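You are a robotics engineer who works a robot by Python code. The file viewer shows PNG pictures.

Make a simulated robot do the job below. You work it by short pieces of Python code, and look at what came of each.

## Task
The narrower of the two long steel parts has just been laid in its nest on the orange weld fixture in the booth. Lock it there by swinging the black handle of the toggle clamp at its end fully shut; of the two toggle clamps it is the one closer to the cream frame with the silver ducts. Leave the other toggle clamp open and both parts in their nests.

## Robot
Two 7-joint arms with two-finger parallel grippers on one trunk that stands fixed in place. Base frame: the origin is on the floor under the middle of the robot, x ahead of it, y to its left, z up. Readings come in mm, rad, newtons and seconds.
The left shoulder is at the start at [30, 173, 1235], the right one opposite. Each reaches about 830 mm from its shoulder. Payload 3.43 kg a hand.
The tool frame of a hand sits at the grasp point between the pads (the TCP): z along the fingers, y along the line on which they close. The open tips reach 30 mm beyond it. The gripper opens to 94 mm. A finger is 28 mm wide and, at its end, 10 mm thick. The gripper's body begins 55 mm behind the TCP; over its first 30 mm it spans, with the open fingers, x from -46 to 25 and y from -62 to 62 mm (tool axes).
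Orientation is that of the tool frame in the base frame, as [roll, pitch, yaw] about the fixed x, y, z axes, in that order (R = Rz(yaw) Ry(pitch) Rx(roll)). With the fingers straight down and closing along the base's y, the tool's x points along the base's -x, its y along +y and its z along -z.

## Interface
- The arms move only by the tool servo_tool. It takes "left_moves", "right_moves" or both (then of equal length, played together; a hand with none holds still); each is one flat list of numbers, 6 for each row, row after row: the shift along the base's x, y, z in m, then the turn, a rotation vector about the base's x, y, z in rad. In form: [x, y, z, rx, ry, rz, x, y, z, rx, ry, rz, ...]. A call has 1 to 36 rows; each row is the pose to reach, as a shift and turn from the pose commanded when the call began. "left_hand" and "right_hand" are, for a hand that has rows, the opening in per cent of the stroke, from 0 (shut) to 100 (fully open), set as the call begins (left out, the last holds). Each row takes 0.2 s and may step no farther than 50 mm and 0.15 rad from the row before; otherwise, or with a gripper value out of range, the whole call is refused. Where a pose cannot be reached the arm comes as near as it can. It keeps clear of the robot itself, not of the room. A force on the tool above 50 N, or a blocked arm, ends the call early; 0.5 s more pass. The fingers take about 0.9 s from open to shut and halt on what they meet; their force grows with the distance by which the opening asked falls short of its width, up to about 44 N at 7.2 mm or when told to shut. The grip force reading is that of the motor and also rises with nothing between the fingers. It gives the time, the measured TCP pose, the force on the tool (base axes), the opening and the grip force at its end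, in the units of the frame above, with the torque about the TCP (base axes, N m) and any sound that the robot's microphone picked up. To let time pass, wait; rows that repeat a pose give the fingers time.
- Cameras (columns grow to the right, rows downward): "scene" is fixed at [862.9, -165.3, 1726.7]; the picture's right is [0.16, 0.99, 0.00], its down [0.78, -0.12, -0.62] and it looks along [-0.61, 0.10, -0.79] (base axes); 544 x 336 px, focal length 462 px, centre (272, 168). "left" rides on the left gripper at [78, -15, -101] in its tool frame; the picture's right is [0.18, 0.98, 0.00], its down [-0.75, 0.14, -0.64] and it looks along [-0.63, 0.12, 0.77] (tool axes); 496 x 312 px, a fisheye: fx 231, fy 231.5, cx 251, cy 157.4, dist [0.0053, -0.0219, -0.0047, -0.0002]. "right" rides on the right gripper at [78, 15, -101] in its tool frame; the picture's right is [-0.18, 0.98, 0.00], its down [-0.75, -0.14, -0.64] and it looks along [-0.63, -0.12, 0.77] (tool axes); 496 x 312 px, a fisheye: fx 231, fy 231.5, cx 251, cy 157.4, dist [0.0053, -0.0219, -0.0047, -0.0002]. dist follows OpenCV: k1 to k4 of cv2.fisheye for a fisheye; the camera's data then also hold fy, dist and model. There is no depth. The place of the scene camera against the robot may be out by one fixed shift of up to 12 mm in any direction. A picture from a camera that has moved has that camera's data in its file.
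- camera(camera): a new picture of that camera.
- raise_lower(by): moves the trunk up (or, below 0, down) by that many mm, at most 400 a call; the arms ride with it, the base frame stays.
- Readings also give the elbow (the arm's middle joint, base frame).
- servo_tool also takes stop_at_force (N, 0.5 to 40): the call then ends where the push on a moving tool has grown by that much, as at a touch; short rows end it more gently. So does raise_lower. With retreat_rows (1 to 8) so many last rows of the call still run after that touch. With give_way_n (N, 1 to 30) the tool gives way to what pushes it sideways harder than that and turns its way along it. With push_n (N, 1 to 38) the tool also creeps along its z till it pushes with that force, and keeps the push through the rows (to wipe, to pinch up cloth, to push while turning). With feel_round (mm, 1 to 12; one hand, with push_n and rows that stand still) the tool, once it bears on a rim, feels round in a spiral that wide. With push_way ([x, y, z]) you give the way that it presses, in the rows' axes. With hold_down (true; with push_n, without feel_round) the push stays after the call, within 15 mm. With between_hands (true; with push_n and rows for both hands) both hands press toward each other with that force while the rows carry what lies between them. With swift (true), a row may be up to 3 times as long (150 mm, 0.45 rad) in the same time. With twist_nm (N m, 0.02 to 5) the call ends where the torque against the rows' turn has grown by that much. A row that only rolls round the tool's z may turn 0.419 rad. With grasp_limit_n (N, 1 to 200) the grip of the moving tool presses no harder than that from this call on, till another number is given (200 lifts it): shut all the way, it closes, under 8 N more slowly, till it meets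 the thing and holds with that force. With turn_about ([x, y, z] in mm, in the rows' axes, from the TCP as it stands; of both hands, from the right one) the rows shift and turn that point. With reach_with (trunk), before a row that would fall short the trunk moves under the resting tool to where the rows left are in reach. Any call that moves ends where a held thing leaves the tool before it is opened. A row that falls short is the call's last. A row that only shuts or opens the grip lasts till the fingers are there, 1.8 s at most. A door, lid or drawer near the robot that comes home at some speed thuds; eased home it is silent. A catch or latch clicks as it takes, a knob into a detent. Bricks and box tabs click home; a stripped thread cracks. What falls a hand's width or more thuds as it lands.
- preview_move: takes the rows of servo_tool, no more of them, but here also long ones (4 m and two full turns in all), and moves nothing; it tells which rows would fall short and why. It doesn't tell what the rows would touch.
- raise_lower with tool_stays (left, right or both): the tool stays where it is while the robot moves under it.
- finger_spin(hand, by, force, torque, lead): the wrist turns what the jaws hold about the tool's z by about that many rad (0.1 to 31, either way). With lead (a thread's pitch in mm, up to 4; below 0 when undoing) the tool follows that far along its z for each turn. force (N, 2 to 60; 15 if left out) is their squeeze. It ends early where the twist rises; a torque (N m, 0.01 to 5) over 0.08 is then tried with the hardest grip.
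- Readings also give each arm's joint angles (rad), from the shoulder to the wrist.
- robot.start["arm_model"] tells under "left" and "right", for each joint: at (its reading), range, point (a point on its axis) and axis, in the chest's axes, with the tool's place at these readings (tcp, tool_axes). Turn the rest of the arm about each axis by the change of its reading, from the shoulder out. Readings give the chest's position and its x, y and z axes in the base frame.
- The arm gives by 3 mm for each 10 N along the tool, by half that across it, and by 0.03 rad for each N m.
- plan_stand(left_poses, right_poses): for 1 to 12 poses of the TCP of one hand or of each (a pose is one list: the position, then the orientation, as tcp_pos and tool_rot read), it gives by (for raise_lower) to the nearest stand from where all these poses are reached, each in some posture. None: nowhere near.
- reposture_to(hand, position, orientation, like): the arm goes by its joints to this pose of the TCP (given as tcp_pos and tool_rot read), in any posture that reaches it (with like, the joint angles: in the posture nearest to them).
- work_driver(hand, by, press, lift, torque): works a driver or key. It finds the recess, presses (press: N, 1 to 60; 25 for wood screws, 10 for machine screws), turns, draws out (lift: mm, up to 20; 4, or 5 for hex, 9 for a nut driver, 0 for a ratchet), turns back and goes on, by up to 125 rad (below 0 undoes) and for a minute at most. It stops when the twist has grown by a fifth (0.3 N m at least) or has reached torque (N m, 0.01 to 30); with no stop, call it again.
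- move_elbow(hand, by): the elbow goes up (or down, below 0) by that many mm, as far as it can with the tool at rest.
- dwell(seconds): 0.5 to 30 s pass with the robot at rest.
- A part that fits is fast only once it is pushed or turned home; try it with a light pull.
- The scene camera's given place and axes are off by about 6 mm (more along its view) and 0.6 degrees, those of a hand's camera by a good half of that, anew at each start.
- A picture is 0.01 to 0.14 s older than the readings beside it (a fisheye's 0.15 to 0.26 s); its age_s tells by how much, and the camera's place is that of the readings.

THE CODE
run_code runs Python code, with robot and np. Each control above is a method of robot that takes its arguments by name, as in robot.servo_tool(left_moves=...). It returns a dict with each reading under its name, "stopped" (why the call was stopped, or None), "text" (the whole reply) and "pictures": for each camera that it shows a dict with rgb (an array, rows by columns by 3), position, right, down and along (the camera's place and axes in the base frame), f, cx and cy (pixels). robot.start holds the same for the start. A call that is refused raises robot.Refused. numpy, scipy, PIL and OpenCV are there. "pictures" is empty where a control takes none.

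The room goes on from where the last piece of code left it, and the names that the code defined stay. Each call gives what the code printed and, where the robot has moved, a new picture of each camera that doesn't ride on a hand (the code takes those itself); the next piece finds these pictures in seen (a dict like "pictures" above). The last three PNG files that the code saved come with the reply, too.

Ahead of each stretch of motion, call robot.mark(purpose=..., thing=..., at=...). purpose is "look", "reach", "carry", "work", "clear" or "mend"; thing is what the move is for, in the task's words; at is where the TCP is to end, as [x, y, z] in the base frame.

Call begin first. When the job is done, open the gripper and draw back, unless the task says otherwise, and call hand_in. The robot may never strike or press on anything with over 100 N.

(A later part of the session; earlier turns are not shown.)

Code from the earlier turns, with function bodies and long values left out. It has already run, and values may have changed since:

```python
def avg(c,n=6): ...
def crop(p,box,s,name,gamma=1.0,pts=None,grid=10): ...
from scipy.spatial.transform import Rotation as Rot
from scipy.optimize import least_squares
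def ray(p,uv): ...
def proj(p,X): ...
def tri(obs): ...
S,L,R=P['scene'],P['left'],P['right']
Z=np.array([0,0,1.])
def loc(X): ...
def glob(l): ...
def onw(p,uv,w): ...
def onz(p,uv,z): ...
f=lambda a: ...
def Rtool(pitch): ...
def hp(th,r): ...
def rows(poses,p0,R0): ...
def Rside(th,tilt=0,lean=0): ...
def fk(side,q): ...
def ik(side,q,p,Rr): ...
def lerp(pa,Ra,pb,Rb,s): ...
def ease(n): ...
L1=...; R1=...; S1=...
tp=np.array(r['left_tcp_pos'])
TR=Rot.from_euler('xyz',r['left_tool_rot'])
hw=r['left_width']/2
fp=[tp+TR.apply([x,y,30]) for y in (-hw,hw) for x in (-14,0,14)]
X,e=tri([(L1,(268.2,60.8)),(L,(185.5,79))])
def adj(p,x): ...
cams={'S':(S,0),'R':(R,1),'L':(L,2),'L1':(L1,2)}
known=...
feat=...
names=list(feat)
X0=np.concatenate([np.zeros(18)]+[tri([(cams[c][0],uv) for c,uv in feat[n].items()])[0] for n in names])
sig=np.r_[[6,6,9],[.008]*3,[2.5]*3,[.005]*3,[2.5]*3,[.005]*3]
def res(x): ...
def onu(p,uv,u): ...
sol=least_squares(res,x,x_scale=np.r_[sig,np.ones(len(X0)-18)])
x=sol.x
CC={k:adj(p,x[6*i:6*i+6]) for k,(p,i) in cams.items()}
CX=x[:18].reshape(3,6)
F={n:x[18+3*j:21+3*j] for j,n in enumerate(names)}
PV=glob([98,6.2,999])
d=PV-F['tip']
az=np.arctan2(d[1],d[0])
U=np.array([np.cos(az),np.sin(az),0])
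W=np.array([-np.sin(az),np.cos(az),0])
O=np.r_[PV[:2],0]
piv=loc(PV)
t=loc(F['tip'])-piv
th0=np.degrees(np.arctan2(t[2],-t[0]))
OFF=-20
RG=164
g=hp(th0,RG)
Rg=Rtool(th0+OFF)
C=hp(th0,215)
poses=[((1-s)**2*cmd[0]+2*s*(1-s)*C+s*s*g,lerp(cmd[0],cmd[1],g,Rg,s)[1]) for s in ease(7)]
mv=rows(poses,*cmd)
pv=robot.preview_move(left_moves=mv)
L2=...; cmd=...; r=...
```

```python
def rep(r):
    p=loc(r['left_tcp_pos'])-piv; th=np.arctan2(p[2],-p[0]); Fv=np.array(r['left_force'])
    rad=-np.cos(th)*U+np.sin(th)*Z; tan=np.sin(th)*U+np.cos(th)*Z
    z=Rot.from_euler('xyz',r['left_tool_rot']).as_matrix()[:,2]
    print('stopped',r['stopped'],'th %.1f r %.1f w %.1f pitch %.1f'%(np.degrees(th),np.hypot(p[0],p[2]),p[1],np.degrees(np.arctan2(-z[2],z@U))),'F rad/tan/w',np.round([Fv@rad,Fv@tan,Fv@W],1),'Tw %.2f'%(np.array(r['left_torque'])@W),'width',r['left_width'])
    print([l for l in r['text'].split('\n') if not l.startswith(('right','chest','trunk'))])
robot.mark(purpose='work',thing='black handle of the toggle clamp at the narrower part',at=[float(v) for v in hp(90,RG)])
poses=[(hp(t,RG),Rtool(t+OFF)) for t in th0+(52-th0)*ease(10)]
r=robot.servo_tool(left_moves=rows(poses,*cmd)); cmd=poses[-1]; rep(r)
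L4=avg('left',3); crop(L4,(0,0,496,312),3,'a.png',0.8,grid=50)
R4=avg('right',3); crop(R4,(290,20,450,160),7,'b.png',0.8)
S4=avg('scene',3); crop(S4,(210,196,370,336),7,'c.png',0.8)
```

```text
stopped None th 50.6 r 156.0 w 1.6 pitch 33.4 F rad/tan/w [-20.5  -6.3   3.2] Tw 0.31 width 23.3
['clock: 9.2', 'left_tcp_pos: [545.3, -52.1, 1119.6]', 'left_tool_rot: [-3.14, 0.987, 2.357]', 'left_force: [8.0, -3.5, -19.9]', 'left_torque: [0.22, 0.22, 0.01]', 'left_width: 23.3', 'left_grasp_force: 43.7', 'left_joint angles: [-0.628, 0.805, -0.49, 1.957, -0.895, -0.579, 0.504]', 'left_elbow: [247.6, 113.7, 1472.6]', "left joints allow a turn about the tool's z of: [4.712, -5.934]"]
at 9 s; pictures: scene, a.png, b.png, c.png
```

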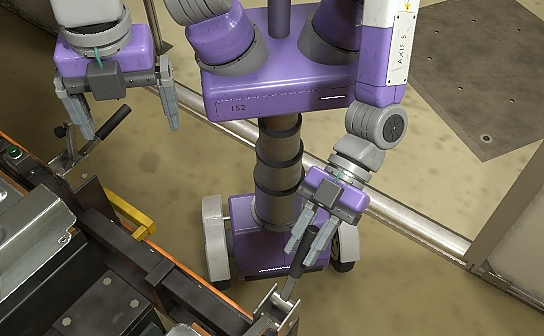

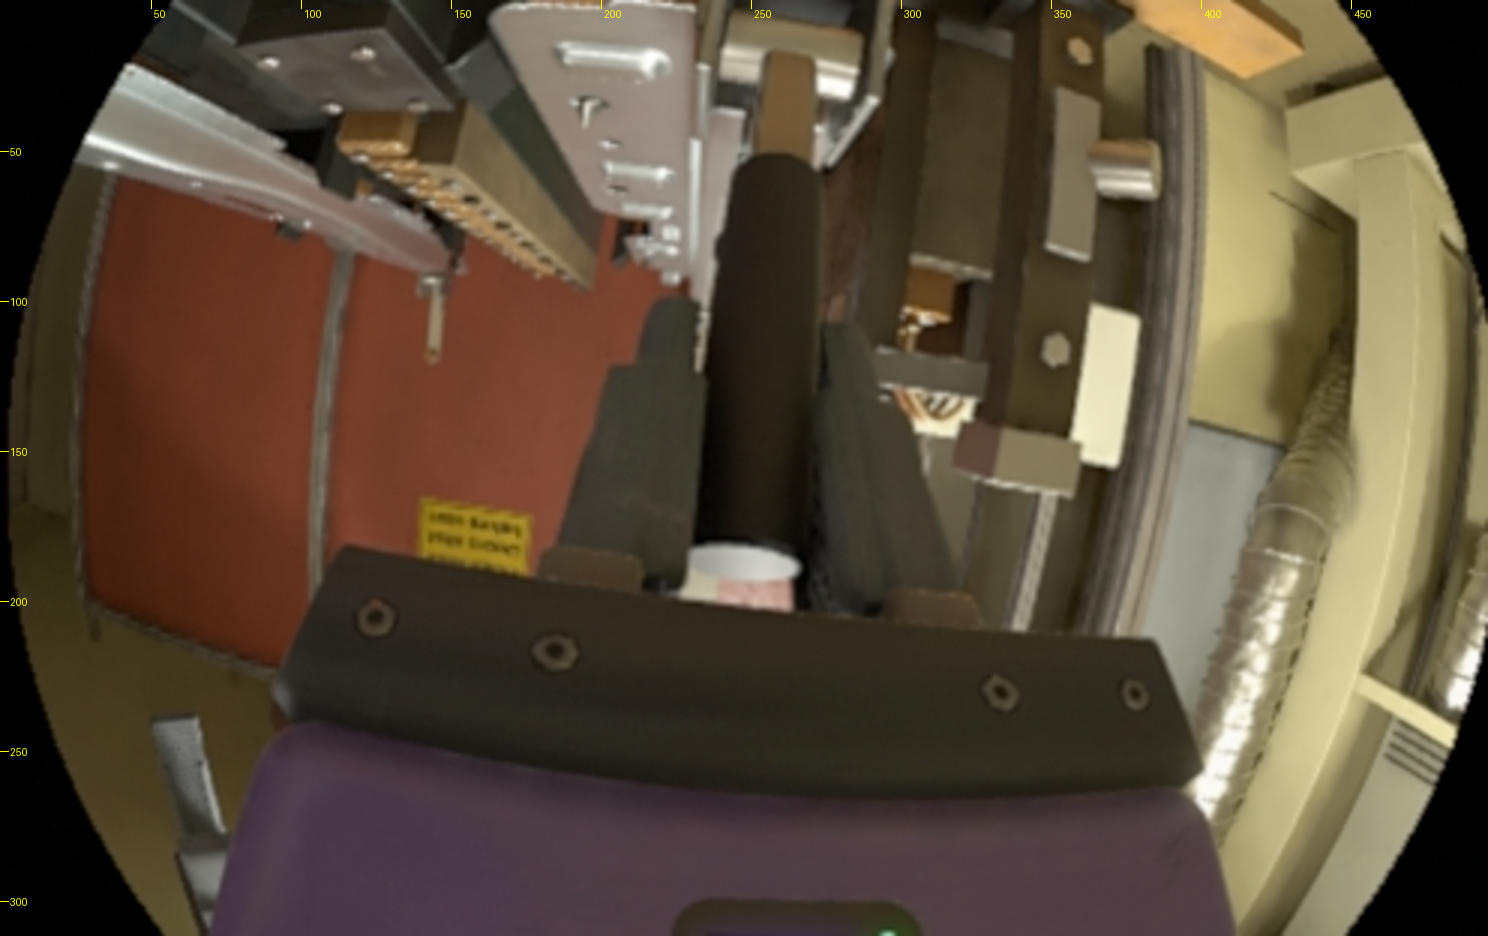

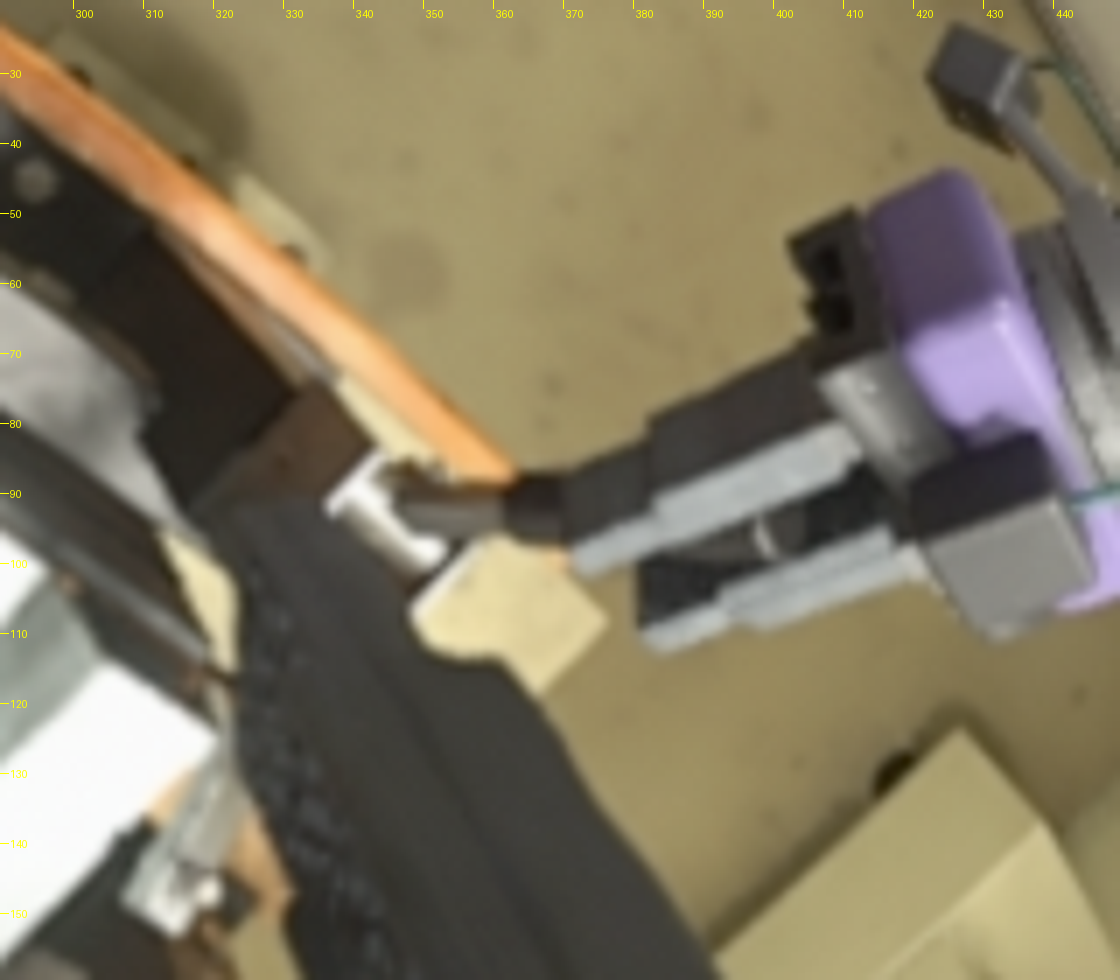

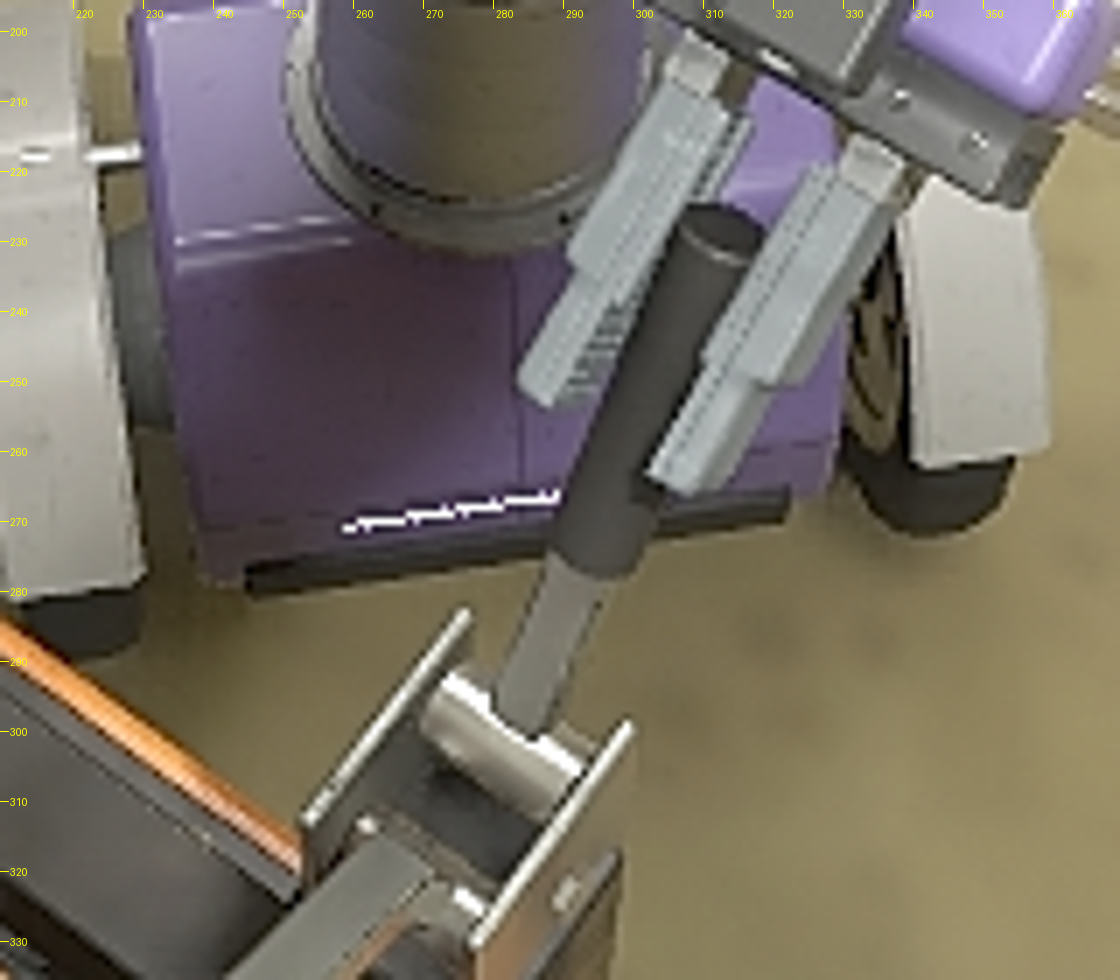

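```python
Sc=adj(S4,CX[0]); Rc=adj(R4,CX[1]); Lc=adj(L4,CX[2]); L2c=adj(L2,CX[2])
tip1,e=tri([(Sc,(312.3,229)),(Lc,(247,187.3))]); print('tip',loc(tip1),e,'tip0',loc(F['tip']))
h,e=tri([(Sc,(281.5,302)),(Lc,(263.3,18)),(L2c,(260,36.8))]); print('hub',loc(h),e)
h2,e=tri([(Sc,(269.5,323.5)),(L2c,(262.5,12))]); print('hub2',loc(h2),e)
for T in (F['tip'],tip1):
    t=loc(T)-loc(h); print(np.linalg.norm(t),np.degrees(np.arctan2(t[2],-t[0])))
a0=loc(F['armtop'])-loc(h2); a1=onw(Rc,(311.5,149),0)-loc(h2)
for a in (a0,a1): print('arm',a,np.linalg.norm(a),np.degrees(np.arctan2(a[2],a[0])))
print('part hole',loc(F['hole']))
crop(R4,(240,70,400,200),7,'b.png',0.9)
```

```text
tip [-109.652    0.509 1136.796] [array([0.7, 0.5]), array([-2.5,  0.2])] tip0 [-183.596   -0.    1036.032]
hub [ -36.357    1.199 1006.833] [array([1.4, 0.2]), array([-1.5,  1.2]), array([-0.8, -1.3])]
hub2 [  0.148   1.236 991.188] [array([0.2, 0.2]), array([-0.5,  0. ])]
150.11147657347598 11.216630171175046
149.20785872440942 60.57838770472287
arm [-59.646  -1.55  106.8  ] 122.33647345866147 119.18269011783504
arm [87.853 -1.236 77.49 ] 117.15096083640967 41.413557149150826
part hole [169.827   2.402 984.505]
at 9 s; pictures: b.png
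```

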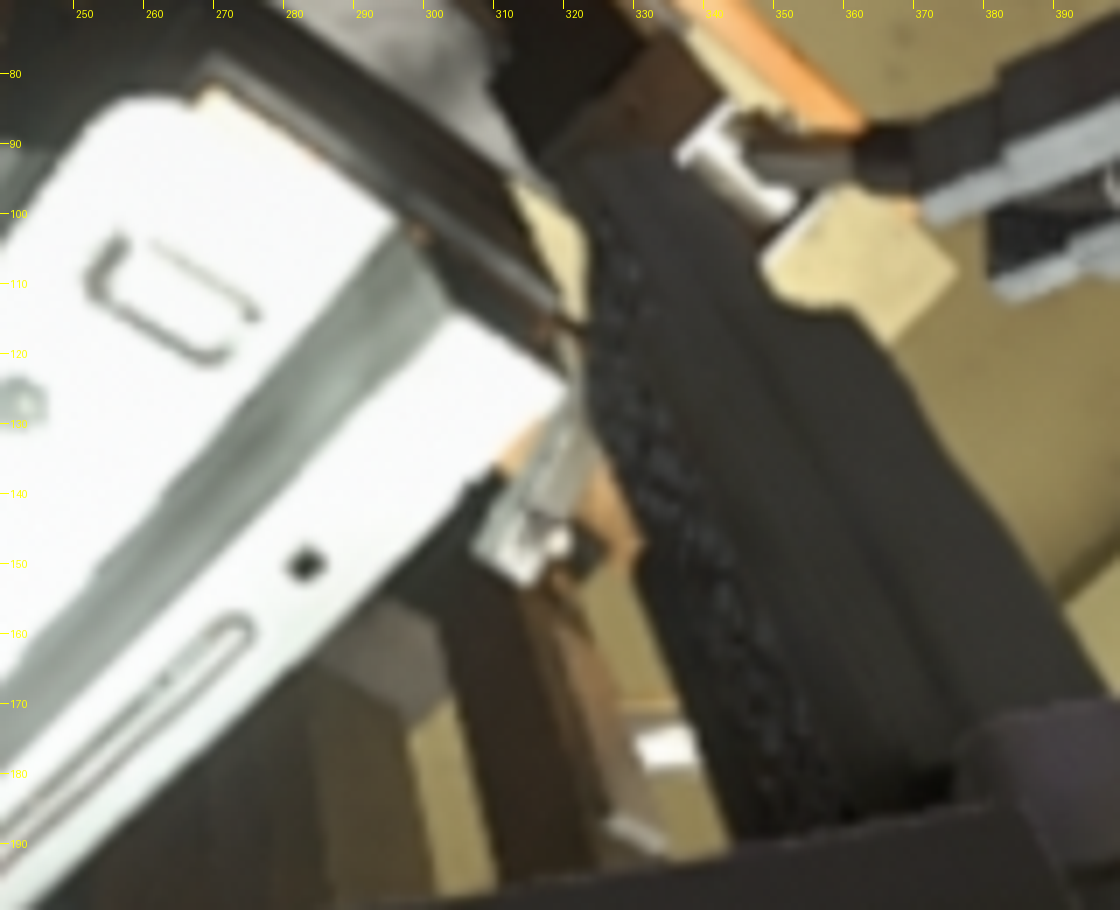

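```python
piv=np.array([-36.4,1.3,1006.8]); RG=128.7; OFF=-27.5
robot.mark(purpose='work',thing='black handle of the toggle clamp at the narrower part',at=[float(v) for v in hp(91,RG)])
poses=[(hp(t,RG),Rtool(t+OFF)) for t in [65,70,74,77]]
r=robot.servo_tool(left_moves=rows(poses,*cmd)); cmd=poses[-1]; rep(r)
R5=avg('right',3); crop(R5,(260,60,440,190),6,'a.png',0.9)
if not r['stopped'] and np.linalg.norm(r['left_force'])<14:
    poses=[(hp(t,RG),Rtool(t+OFF)) for t in np.arange(79,95.1,2)]
    mv=rows(poses,*cmd); print(robot.preview_move(left_moves=mv)['text'])
    r=robot.servo_tool(left_moves=mv,stop_at_force=25); rep(r)
    if not r['stopped']: cmd=poses[-1]
    R6=avg('right',3); crop(R6,(260,60,440,190),6,'b.png',0.9)
    L6=avg('left',3); crop(L6,(0,0,496,312),3,'c.png',0.8,grid=50)
```

```text
stopped None th 75.7 r 128.7 w -0.6 pitch 50.1 F rad/tan/w [-3.8 -4.3  0.8] Tw 0.39 width 23.2
['clock: 10.5', 'left_tcp_pos: [566.4, -74.6, 1131.5]', 'left_tool_rot: [-3.139, 0.697, 2.356]', 'left_force: [-1.7, 2.9, -4.7]', 'left_torque: [0.17, 0.38, -0.03]', 'left_width: 23.2', 'left_grasp_force: 43.9', 'left_joint angles: [-0.707, 0.859, -0.513, 1.649, -2.025, -0.368, 1.723]', 'left_elbow: [241.7, 89.9, 1464.1]', "left joints allow a turn about the tool's z of: [5.236, -1.396]"]
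every row is in reach
stopped None th 94.2 r 128.3 w 1.0 pitch 68.2 F rad/tan/w [-3.4 -5.6 -1.2] Tw 0.42 width 23.2
['clock: 12.9', 'left_tcp_pos: [596.6, -102.7, 1134.8]', 'left_tool_rot: [-3.14, 0.381, 2.354]', 'left_force: [-5.0, 3.3, -3.0]', 'left_torque: [0.34, 0.25, -0.05]', 'left_width: 23.2', 'left_grasp_force: 44.0', 'left_joint angles: [-0.833, 1.197, -0.874, 1.101, -2.358, -0.932, 2.36]', 'left_elbow: [258.1, 8.3, 1398.0]', "left joints allow a turn about the tool's z of: [5.585, -0.698]"]
at 13 s; pictures: scene, a.png, b.png, c.png
```

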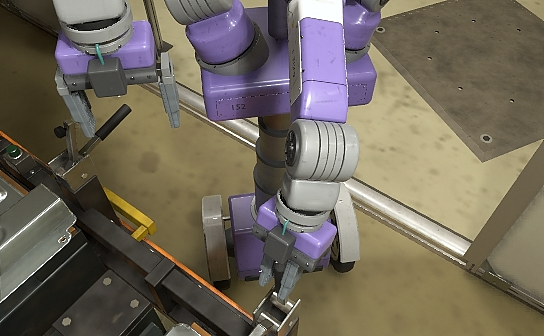

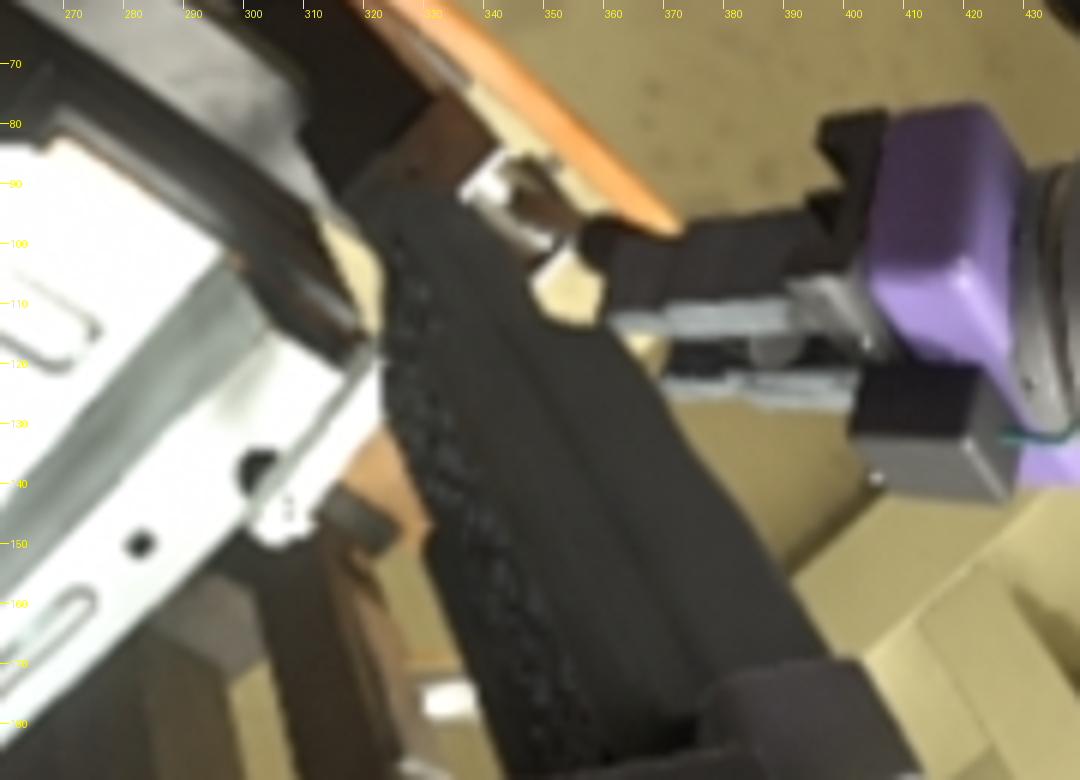

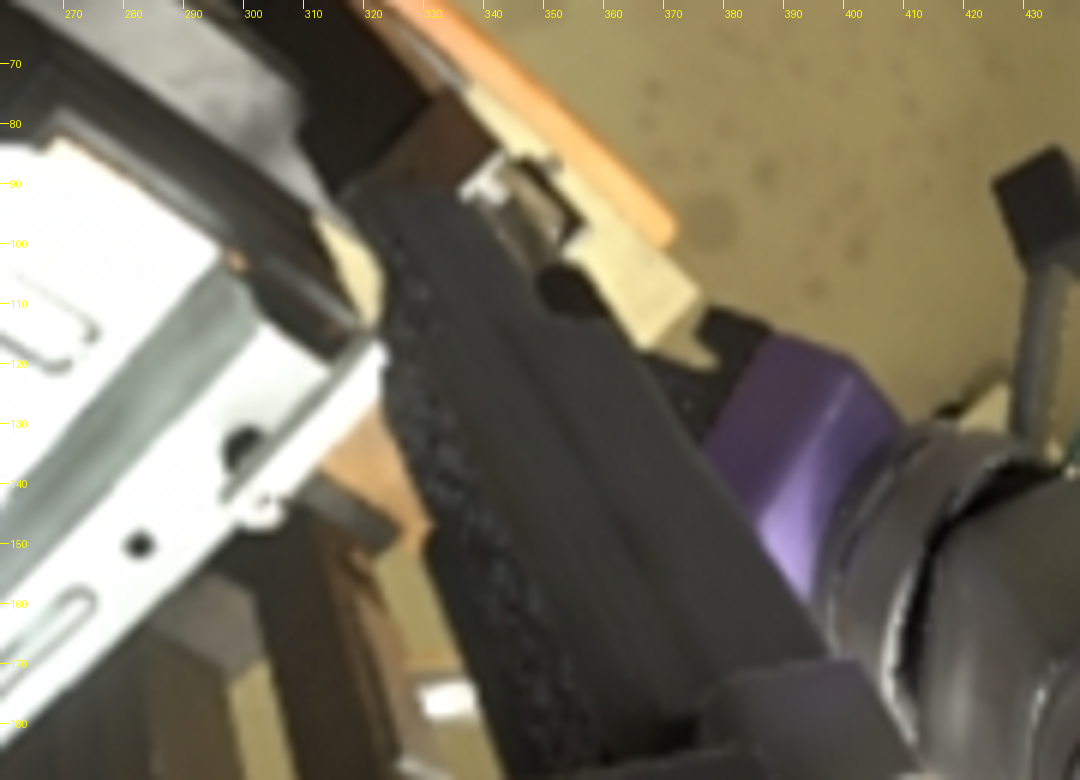

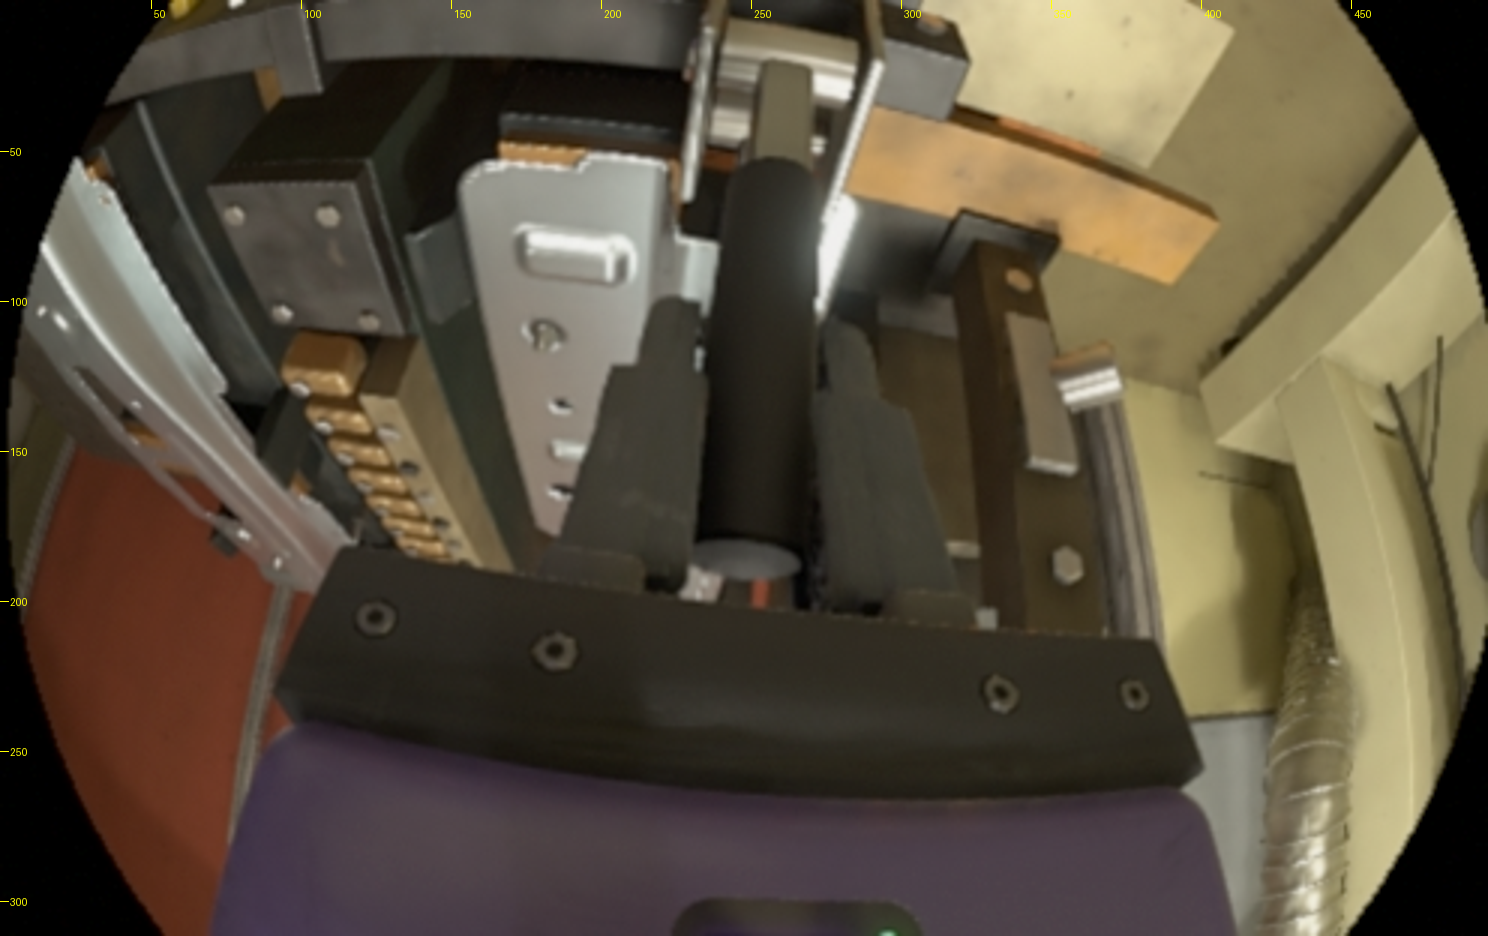

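```python
angs=[119.2,41.4]
for p,uv in [(R5,(304.3,147.5)),(R6,(300.3,144.5))]:
    a=onw(adj(p,CX[1]),uv,0)-loc(h2); angs.append(np.degrees(np.arctan2(a[2],a[0]))); print(a,np.linalg.norm(a),angs[-1])
c=np.polyfit([11.2,60.6,75.4,93.8],angs,2); print(c,-c[1]/2/c[0],np.polyval(c,-c[1]/2/c[0]))
ths=np.arange(98,150,3); print({i+1:int(t) for i,t in enumerate(ths)})
for k in [1,.7,.5,.25,0]:
    poses=[(hp(t,RG),Rtool(67.5+k*(t-95))) for t in ths]
    print(k,robot.preview_move(left_moves=rows(poses,*cmd))['text'][:200])
```

```text
[102.423  -1.236  52.864] 115.26779665544271 27.29984442804724
[110.721  -1.236  33.122] 115.57549397094331 16.6547056694528
[  0.01   -2.304 143.751] 113.94820912135285 12.480074902055463
{1: 98, 2: 101, 3: 104, 4: 107, 5: 110, 6: 113, 7: 116, 8: 119, 9: 122, 10: 125, 11: 128, 12: 131, 13: 134, 14: 137, 15: 140, 16: 143, 17: 146, 18: 149}
1 left hand would fall short: row 5, 6, 7, 8, 9, 10, 11, 12, 13, 14, 15, 16, 17, 18 (row 5: the arm is stretched; short by 9.0 mm and 0.07 rad; no clear posture reaches the last pose from here; with rea
0.7 left hand would fall short: row 5, 6, 7, 8, 9, 10, 11, 12, 13, 14, 15, 16, 17, 18 (row 5: the arm is stretched; short by 3.0 mm and 0.017 rad; no clear posture reaches the last pose from here; with re
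0.5 left hand would fall short: row 6, 7, 8, 9, 10, 11, 12, 13, 14, 15, 16, 17, 18 (row 6: the arm is stretched; short by 4.0 mm and 0.017 rad; no clear posture reaches the last pose from here; with reach
0.25 left hand would fall short: row 8, 9, 10, 11, 12, 13, 14, 15, 16, 17, 18 (row 8: the arm is stretched; short by 5.0 mm and 0.017 rad; no clear posture reaches the last pose from here; with reach_with 
0 left hand would fall short: row 12, 13, 14, 15, 16, 17, 18 (row 12: the arm is stretched; short by 7.0 mm and 0.0 rad; no clear posture reaches the last pose from here; it does with the tool turned by
at 13 s; pictures: scene
```

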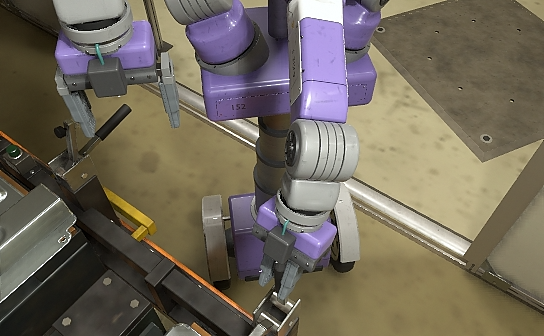

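```python
robot.mark(purpose='work',thing='black handle of the toggle clamp at the narrower part',at=[float(v) for v in hp(122,RG)])
poses=[(hp(t,128),Rtool(67.5)) for t in np.arange(97,127.1,2)]
r=robot.servo_tool(left_moves=rows(poses,*cmd),stop_at_force=32); rep(r)
if not r['stopped']: cmd=poses[-1]
R7=avg('right',3); crop(R7,(260,60,440,190),6,'b.png',0.9)
L7=avg('left',3); crop(L7,(0,0,496,312),3,'c.png',0.8,grid=50)
S7=avg('scene',3); crop(S7,(200,196,360,336),7,'a.png',0.8)
```

```text
stopped stopped in row 13 (left hand): the force on the tool changed by as much as was asked; the commanded pose now lies on the row's line, as far along as the tool got th 113.2 r 130.6 w 0.9 pitch 68.9 F rad/tan/w [-3.4 -2.3 -1.9] Tw 0.31 width 25.6
['clock: 16.0', 'left_tcp_pos: [626.1, -132.5, 1126.9]', 'left_tool_rot: [-3.142, 0.369, 2.355]', 'left_force: [-3.8, 1.1, -2.2]', 'left_torque: [0.3, 0.14, 0.02]', 'left_width: 25.6', 'left_grasp_force: 43.5', 'left_joint angles: [-0.719, 1.372, -0.901, 0.705, -2.365, -1.086, 2.529]', 'left_elbow: [289.0, 10.8, 1337.5]', "left joints allow a turn about the tool's z of: [5.585, -0.524]", "stopped in row 13 (left hand): the force on the tool changed by as much as was asked; the commanded pose now lies on the row's line, as far along as the tool got"]
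at 16 s; pictures: scene, b.png, c.png, a.png
```

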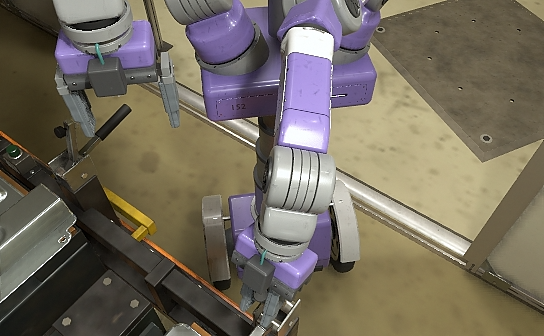

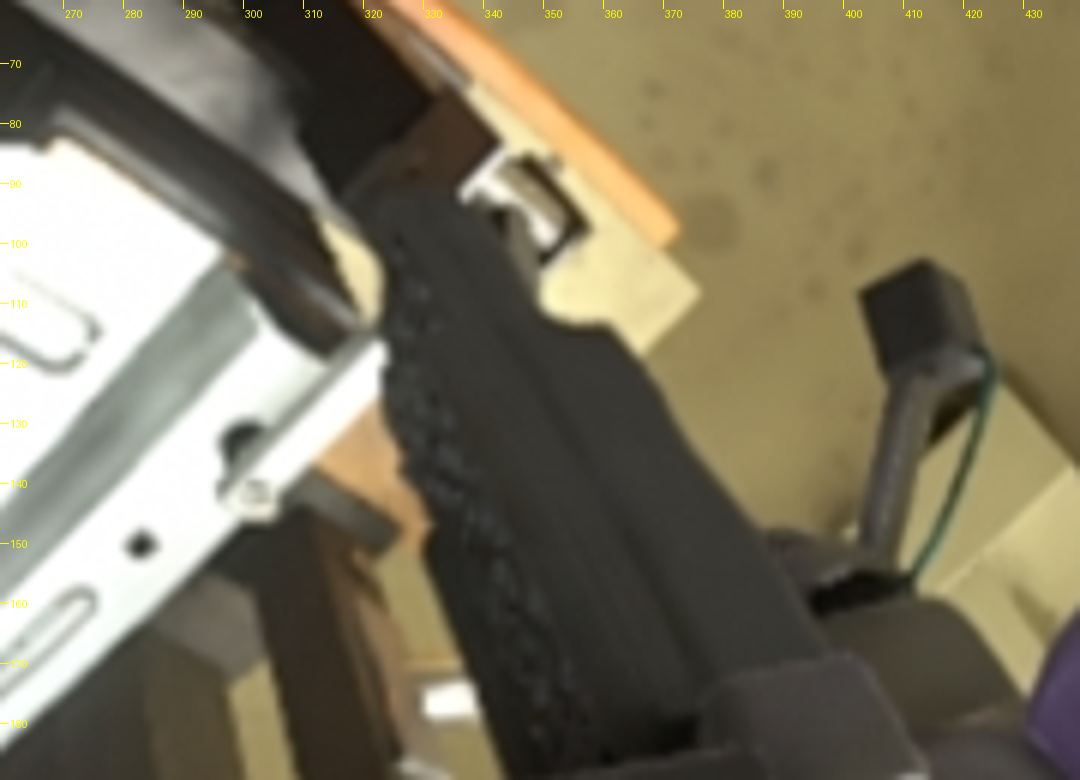

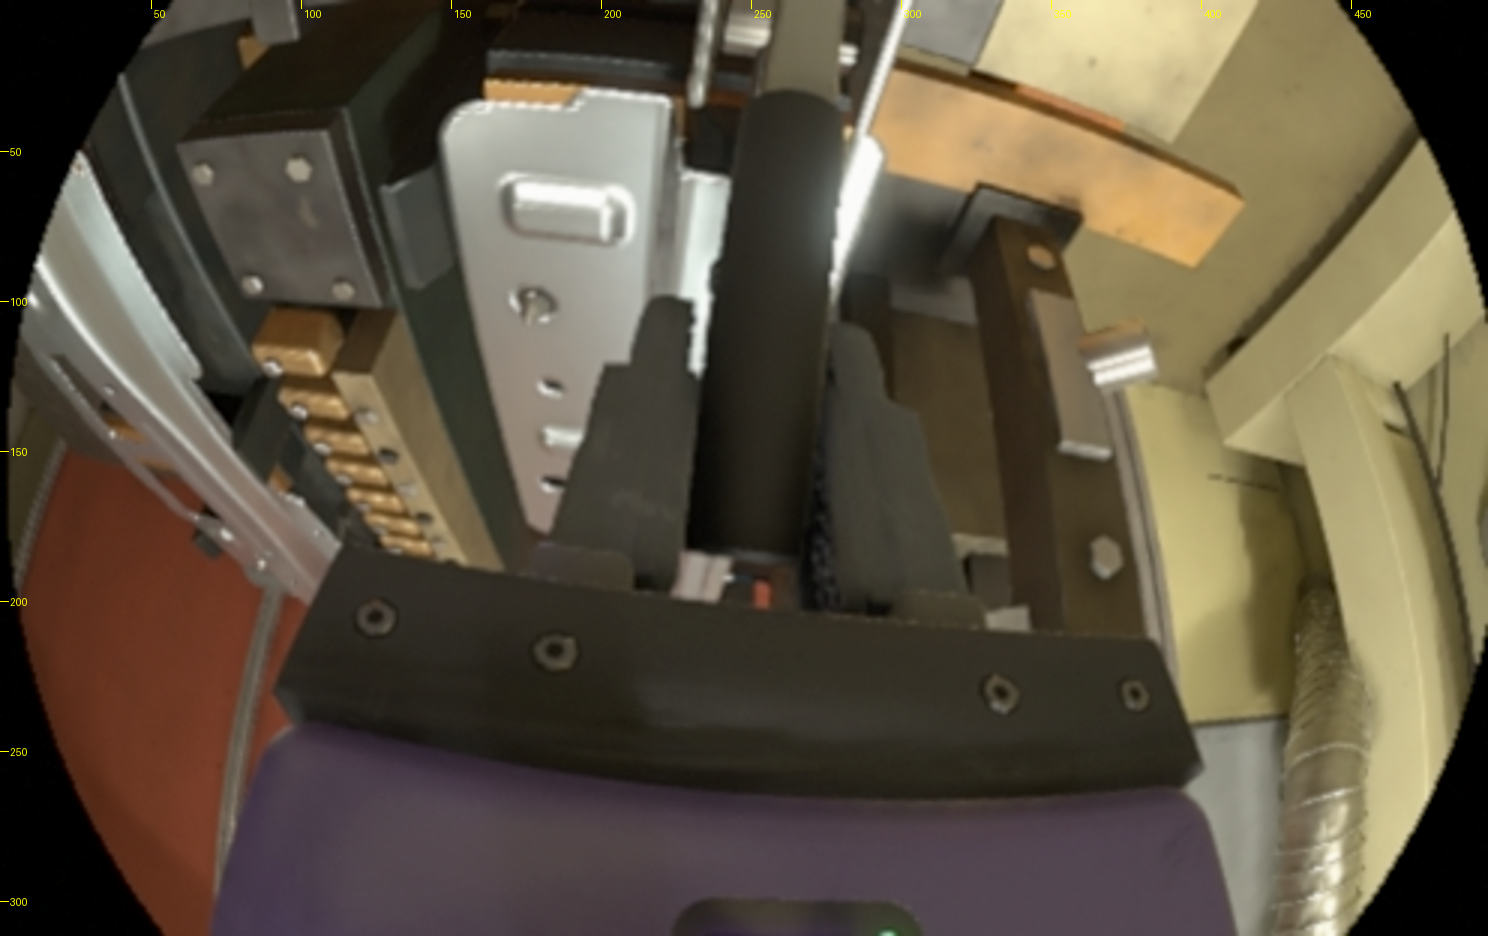

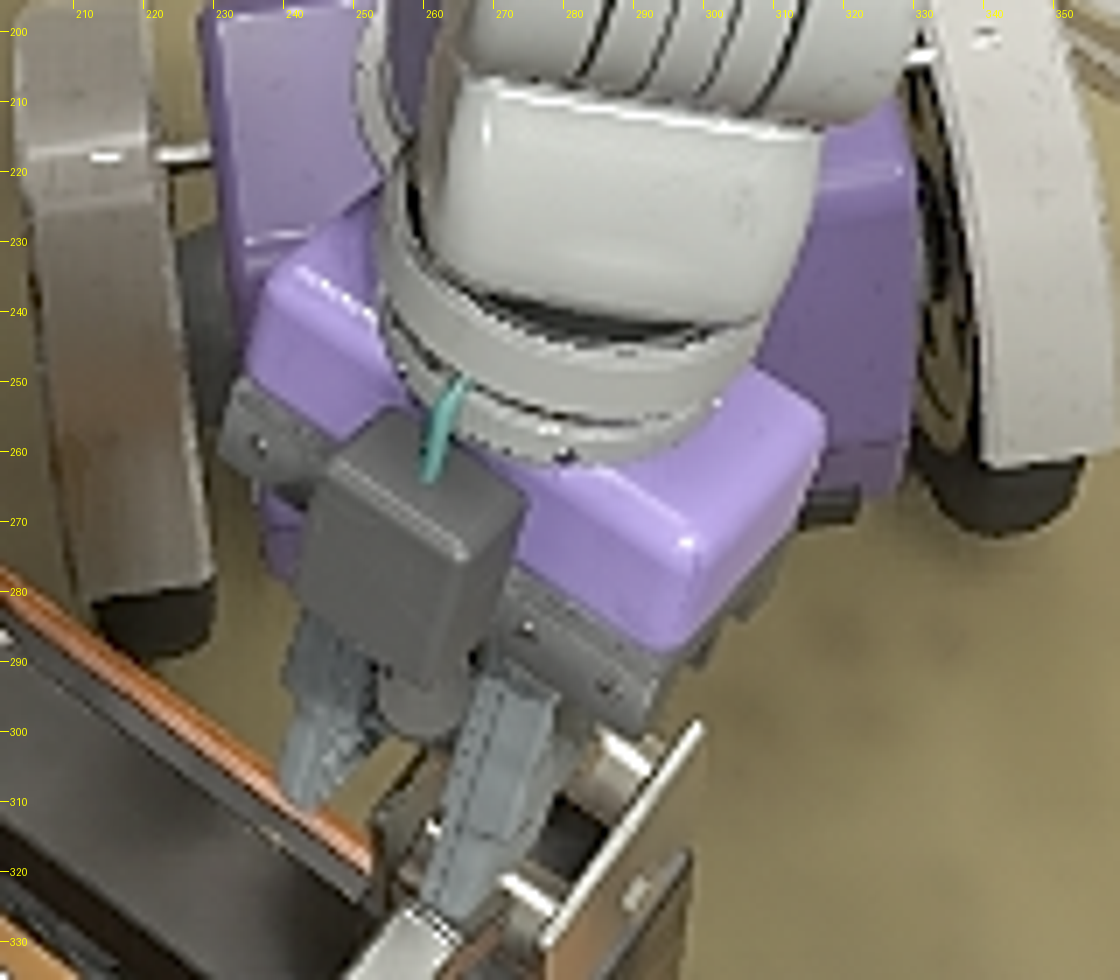

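```python
def hang(l): t=l-piv; return round(np.degrees(np.arctan2(t[2],-t[0])),1),round(np.hypot(t[0],t[2]),1)
def ring(th,r,rad=10.5):
    a=np.radians(th); tan=np.sin(a)*U+np.cos(a)*Z
    return [hp(th,r)+rad*(np.cos(b)*tan+np.sin(b)*W) for b in np.linspace(0,2*np.pi,12,endpoint=False)]
for th in [107,109,111,113,115]:
    print(th,proj(adj(S7,CX[0]),hp(th,149.6)),'L base',min(proj(adj(L7,CX[2]),X)[1] for X in ring(th,61.5)).round(1),'L tip',proj(adj(L7,CX[2]),hp(th,149.6)))
for th in [92,93,94,95]:
    print(th,'L base',min(proj(adj(L6,CX[2]),X)[1] for X in ring(th,61.5)).round(1),'L tip',proj(adj(L6,CX[2]),hp(th,149.6)))
print('60.6 L base',min(proj(adj(L4,CX[2]),X)[1] for X in ring(60.6,61.5)).round(1),proj(adj(L4,CX[2]),hp(60.6,149.6)),proj(adj(S4,CX[0]),hp(60.6,149.6)))
crop(S7,(230,270,310,336),13,'a.png',0.8,pts=[proj(adj(S7,CX[0]),X) for X in ring(111,149.6)],grid=5)
print(r['text'])
```

```text
107 [266.764 286.576] L base 26.9 L tip [248.151 183.072]
109 [264.561 289.934] L base 29.6 L tip [246.798 183.849]
111 [262.378 293.323] L base 32.2 L tip [245.602 184.214]
113 [260.219 296.736] L base 34.6 L tip [244.544 184.216]
115 [258.088 300.165] L base 36.9 L tip [243.61 183.9 ]
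92 L base 52.6 L tip [248.914 182.905]
93 L base 53.9 L tip [248.101 184.581]
94 L base 55.2 L tip [247.327 186.106]
95 L base 56.5 L tip [246.592 187.487]
60.6 L base 54.0 [245.996 188.369] [313.552 229.562]
clock: 16.0
left_tcp_pos: [626.1, -132.5, 1126.9]
left_tool_rot: [-3.142, 0.369, 2.355]
left_force: [-3.8, 1.1, -2.2]
left_torque: [0.3, 0.14, 0.02]
left_width: 25.6
left_grasp_force: 43.5
left_joint angles: [-0.719, 1.372, -0.901, 0.705, -2.365, -1.086, 2.529]
left_elbow: [289.0, 10.8, 1337.5]
right_tcp_pos: [446.8, -266.5, 1335.8]
right_tool_rot: [3.14, 0.0, -3.14]
right_force: [-0.3, -0.2, -0.5]
right_torque: [-0.01, 0.02, -0.01]
right_width: 93.9
right_grasp_force: 0.1
right_joint angles: [0.127, 0.269, 0.216, 1.372, -0.405, 1.541, 0.101]
right_elbow: [150.9, -283.2, 1515.5]
left joints allow a turn about the tool's z of: [5.585, -0.524]
trunk travel left (down, up): [-352.0, 58.0]
chest position: [-0.7, 0.6, 1235.4]
chest axes: [[1.0, 0.0, 0.0005], [0.0, 1.0, -0.0007], [-0.0005, 0.0007, 1.0]]
stopped in row 13 (left hand): the force on the tool changed by as much as was asked; the commanded pose now lies on the row's line, as far along as the tool got
at 16 s; pictures: a.png
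```

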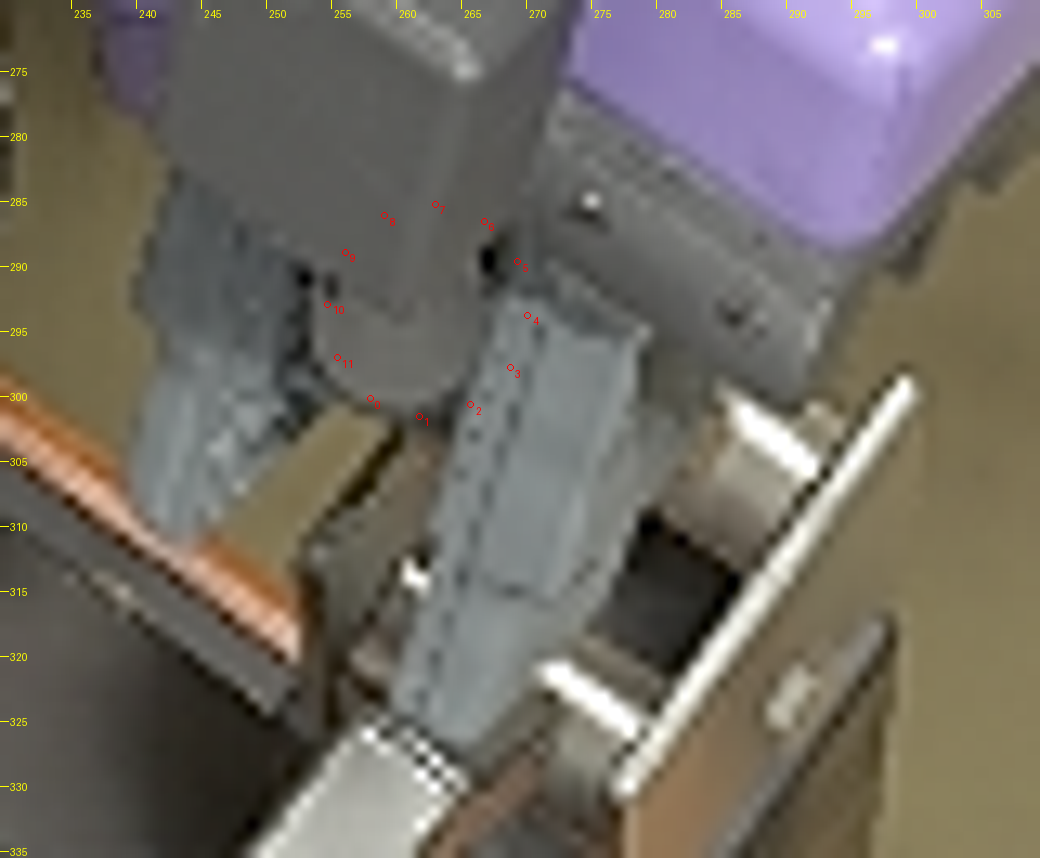

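```python
a=np.radians(114); tan=np.sin(a)*U+np.cos(a)*Z
here=np.array(r['left_tcp_pos'])
robot.mark(purpose='work',thing='black handle of the toggle clamp at the narrower part',at=[float(v) for v in here+2*tan])
mv=[float(v) for s in (3.5,6.5,8.5) for v in np.r_[tan*s/1000,0,0,0]]
r=robot.servo_tool(left_moves=mv); rep(r)
S8=avg('scene',4); L8=avg('left',3); R8=avg('right',3)
crop(S8,(230,270,310,336),13,'a.png',0.8,pts=[proj(adj(S7,CX[0]),X) for X in ring(111,149.6)],grid=5)
crop(L8,(0,0,496,312),3,'b.png',0.8,grid=50)
```

```text
stopped None th 113.2 r 130.6 w 0.9 pitch 68.7 F rad/tan/w [ -2.4 -24.   -2.2] Tw 0.54 width 25.6
['clock: 17.1', 'left_tcp_pos: [626.1, -132.5, 1126.9]', 'left_tool_rot: [3.14, 0.372, 2.354]', 'left_force: [-17.8, 14.8, 7.2]', 'left_torque: [0.41, 0.35, -0.1]', 'left_width: 25.6', 'left_grasp_force: 44.2', 'left_joint angles: [-0.709, 1.384, -0.902, 0.677, -2.363, -1.094, 2.538]', 'left_elbow: [293.7, 9.0, 1336.4]', "left joints allow a turn about the tool's z of: [5.585, -0.524]"]
at 17 s; pictures: scene, a.png, b.png
```

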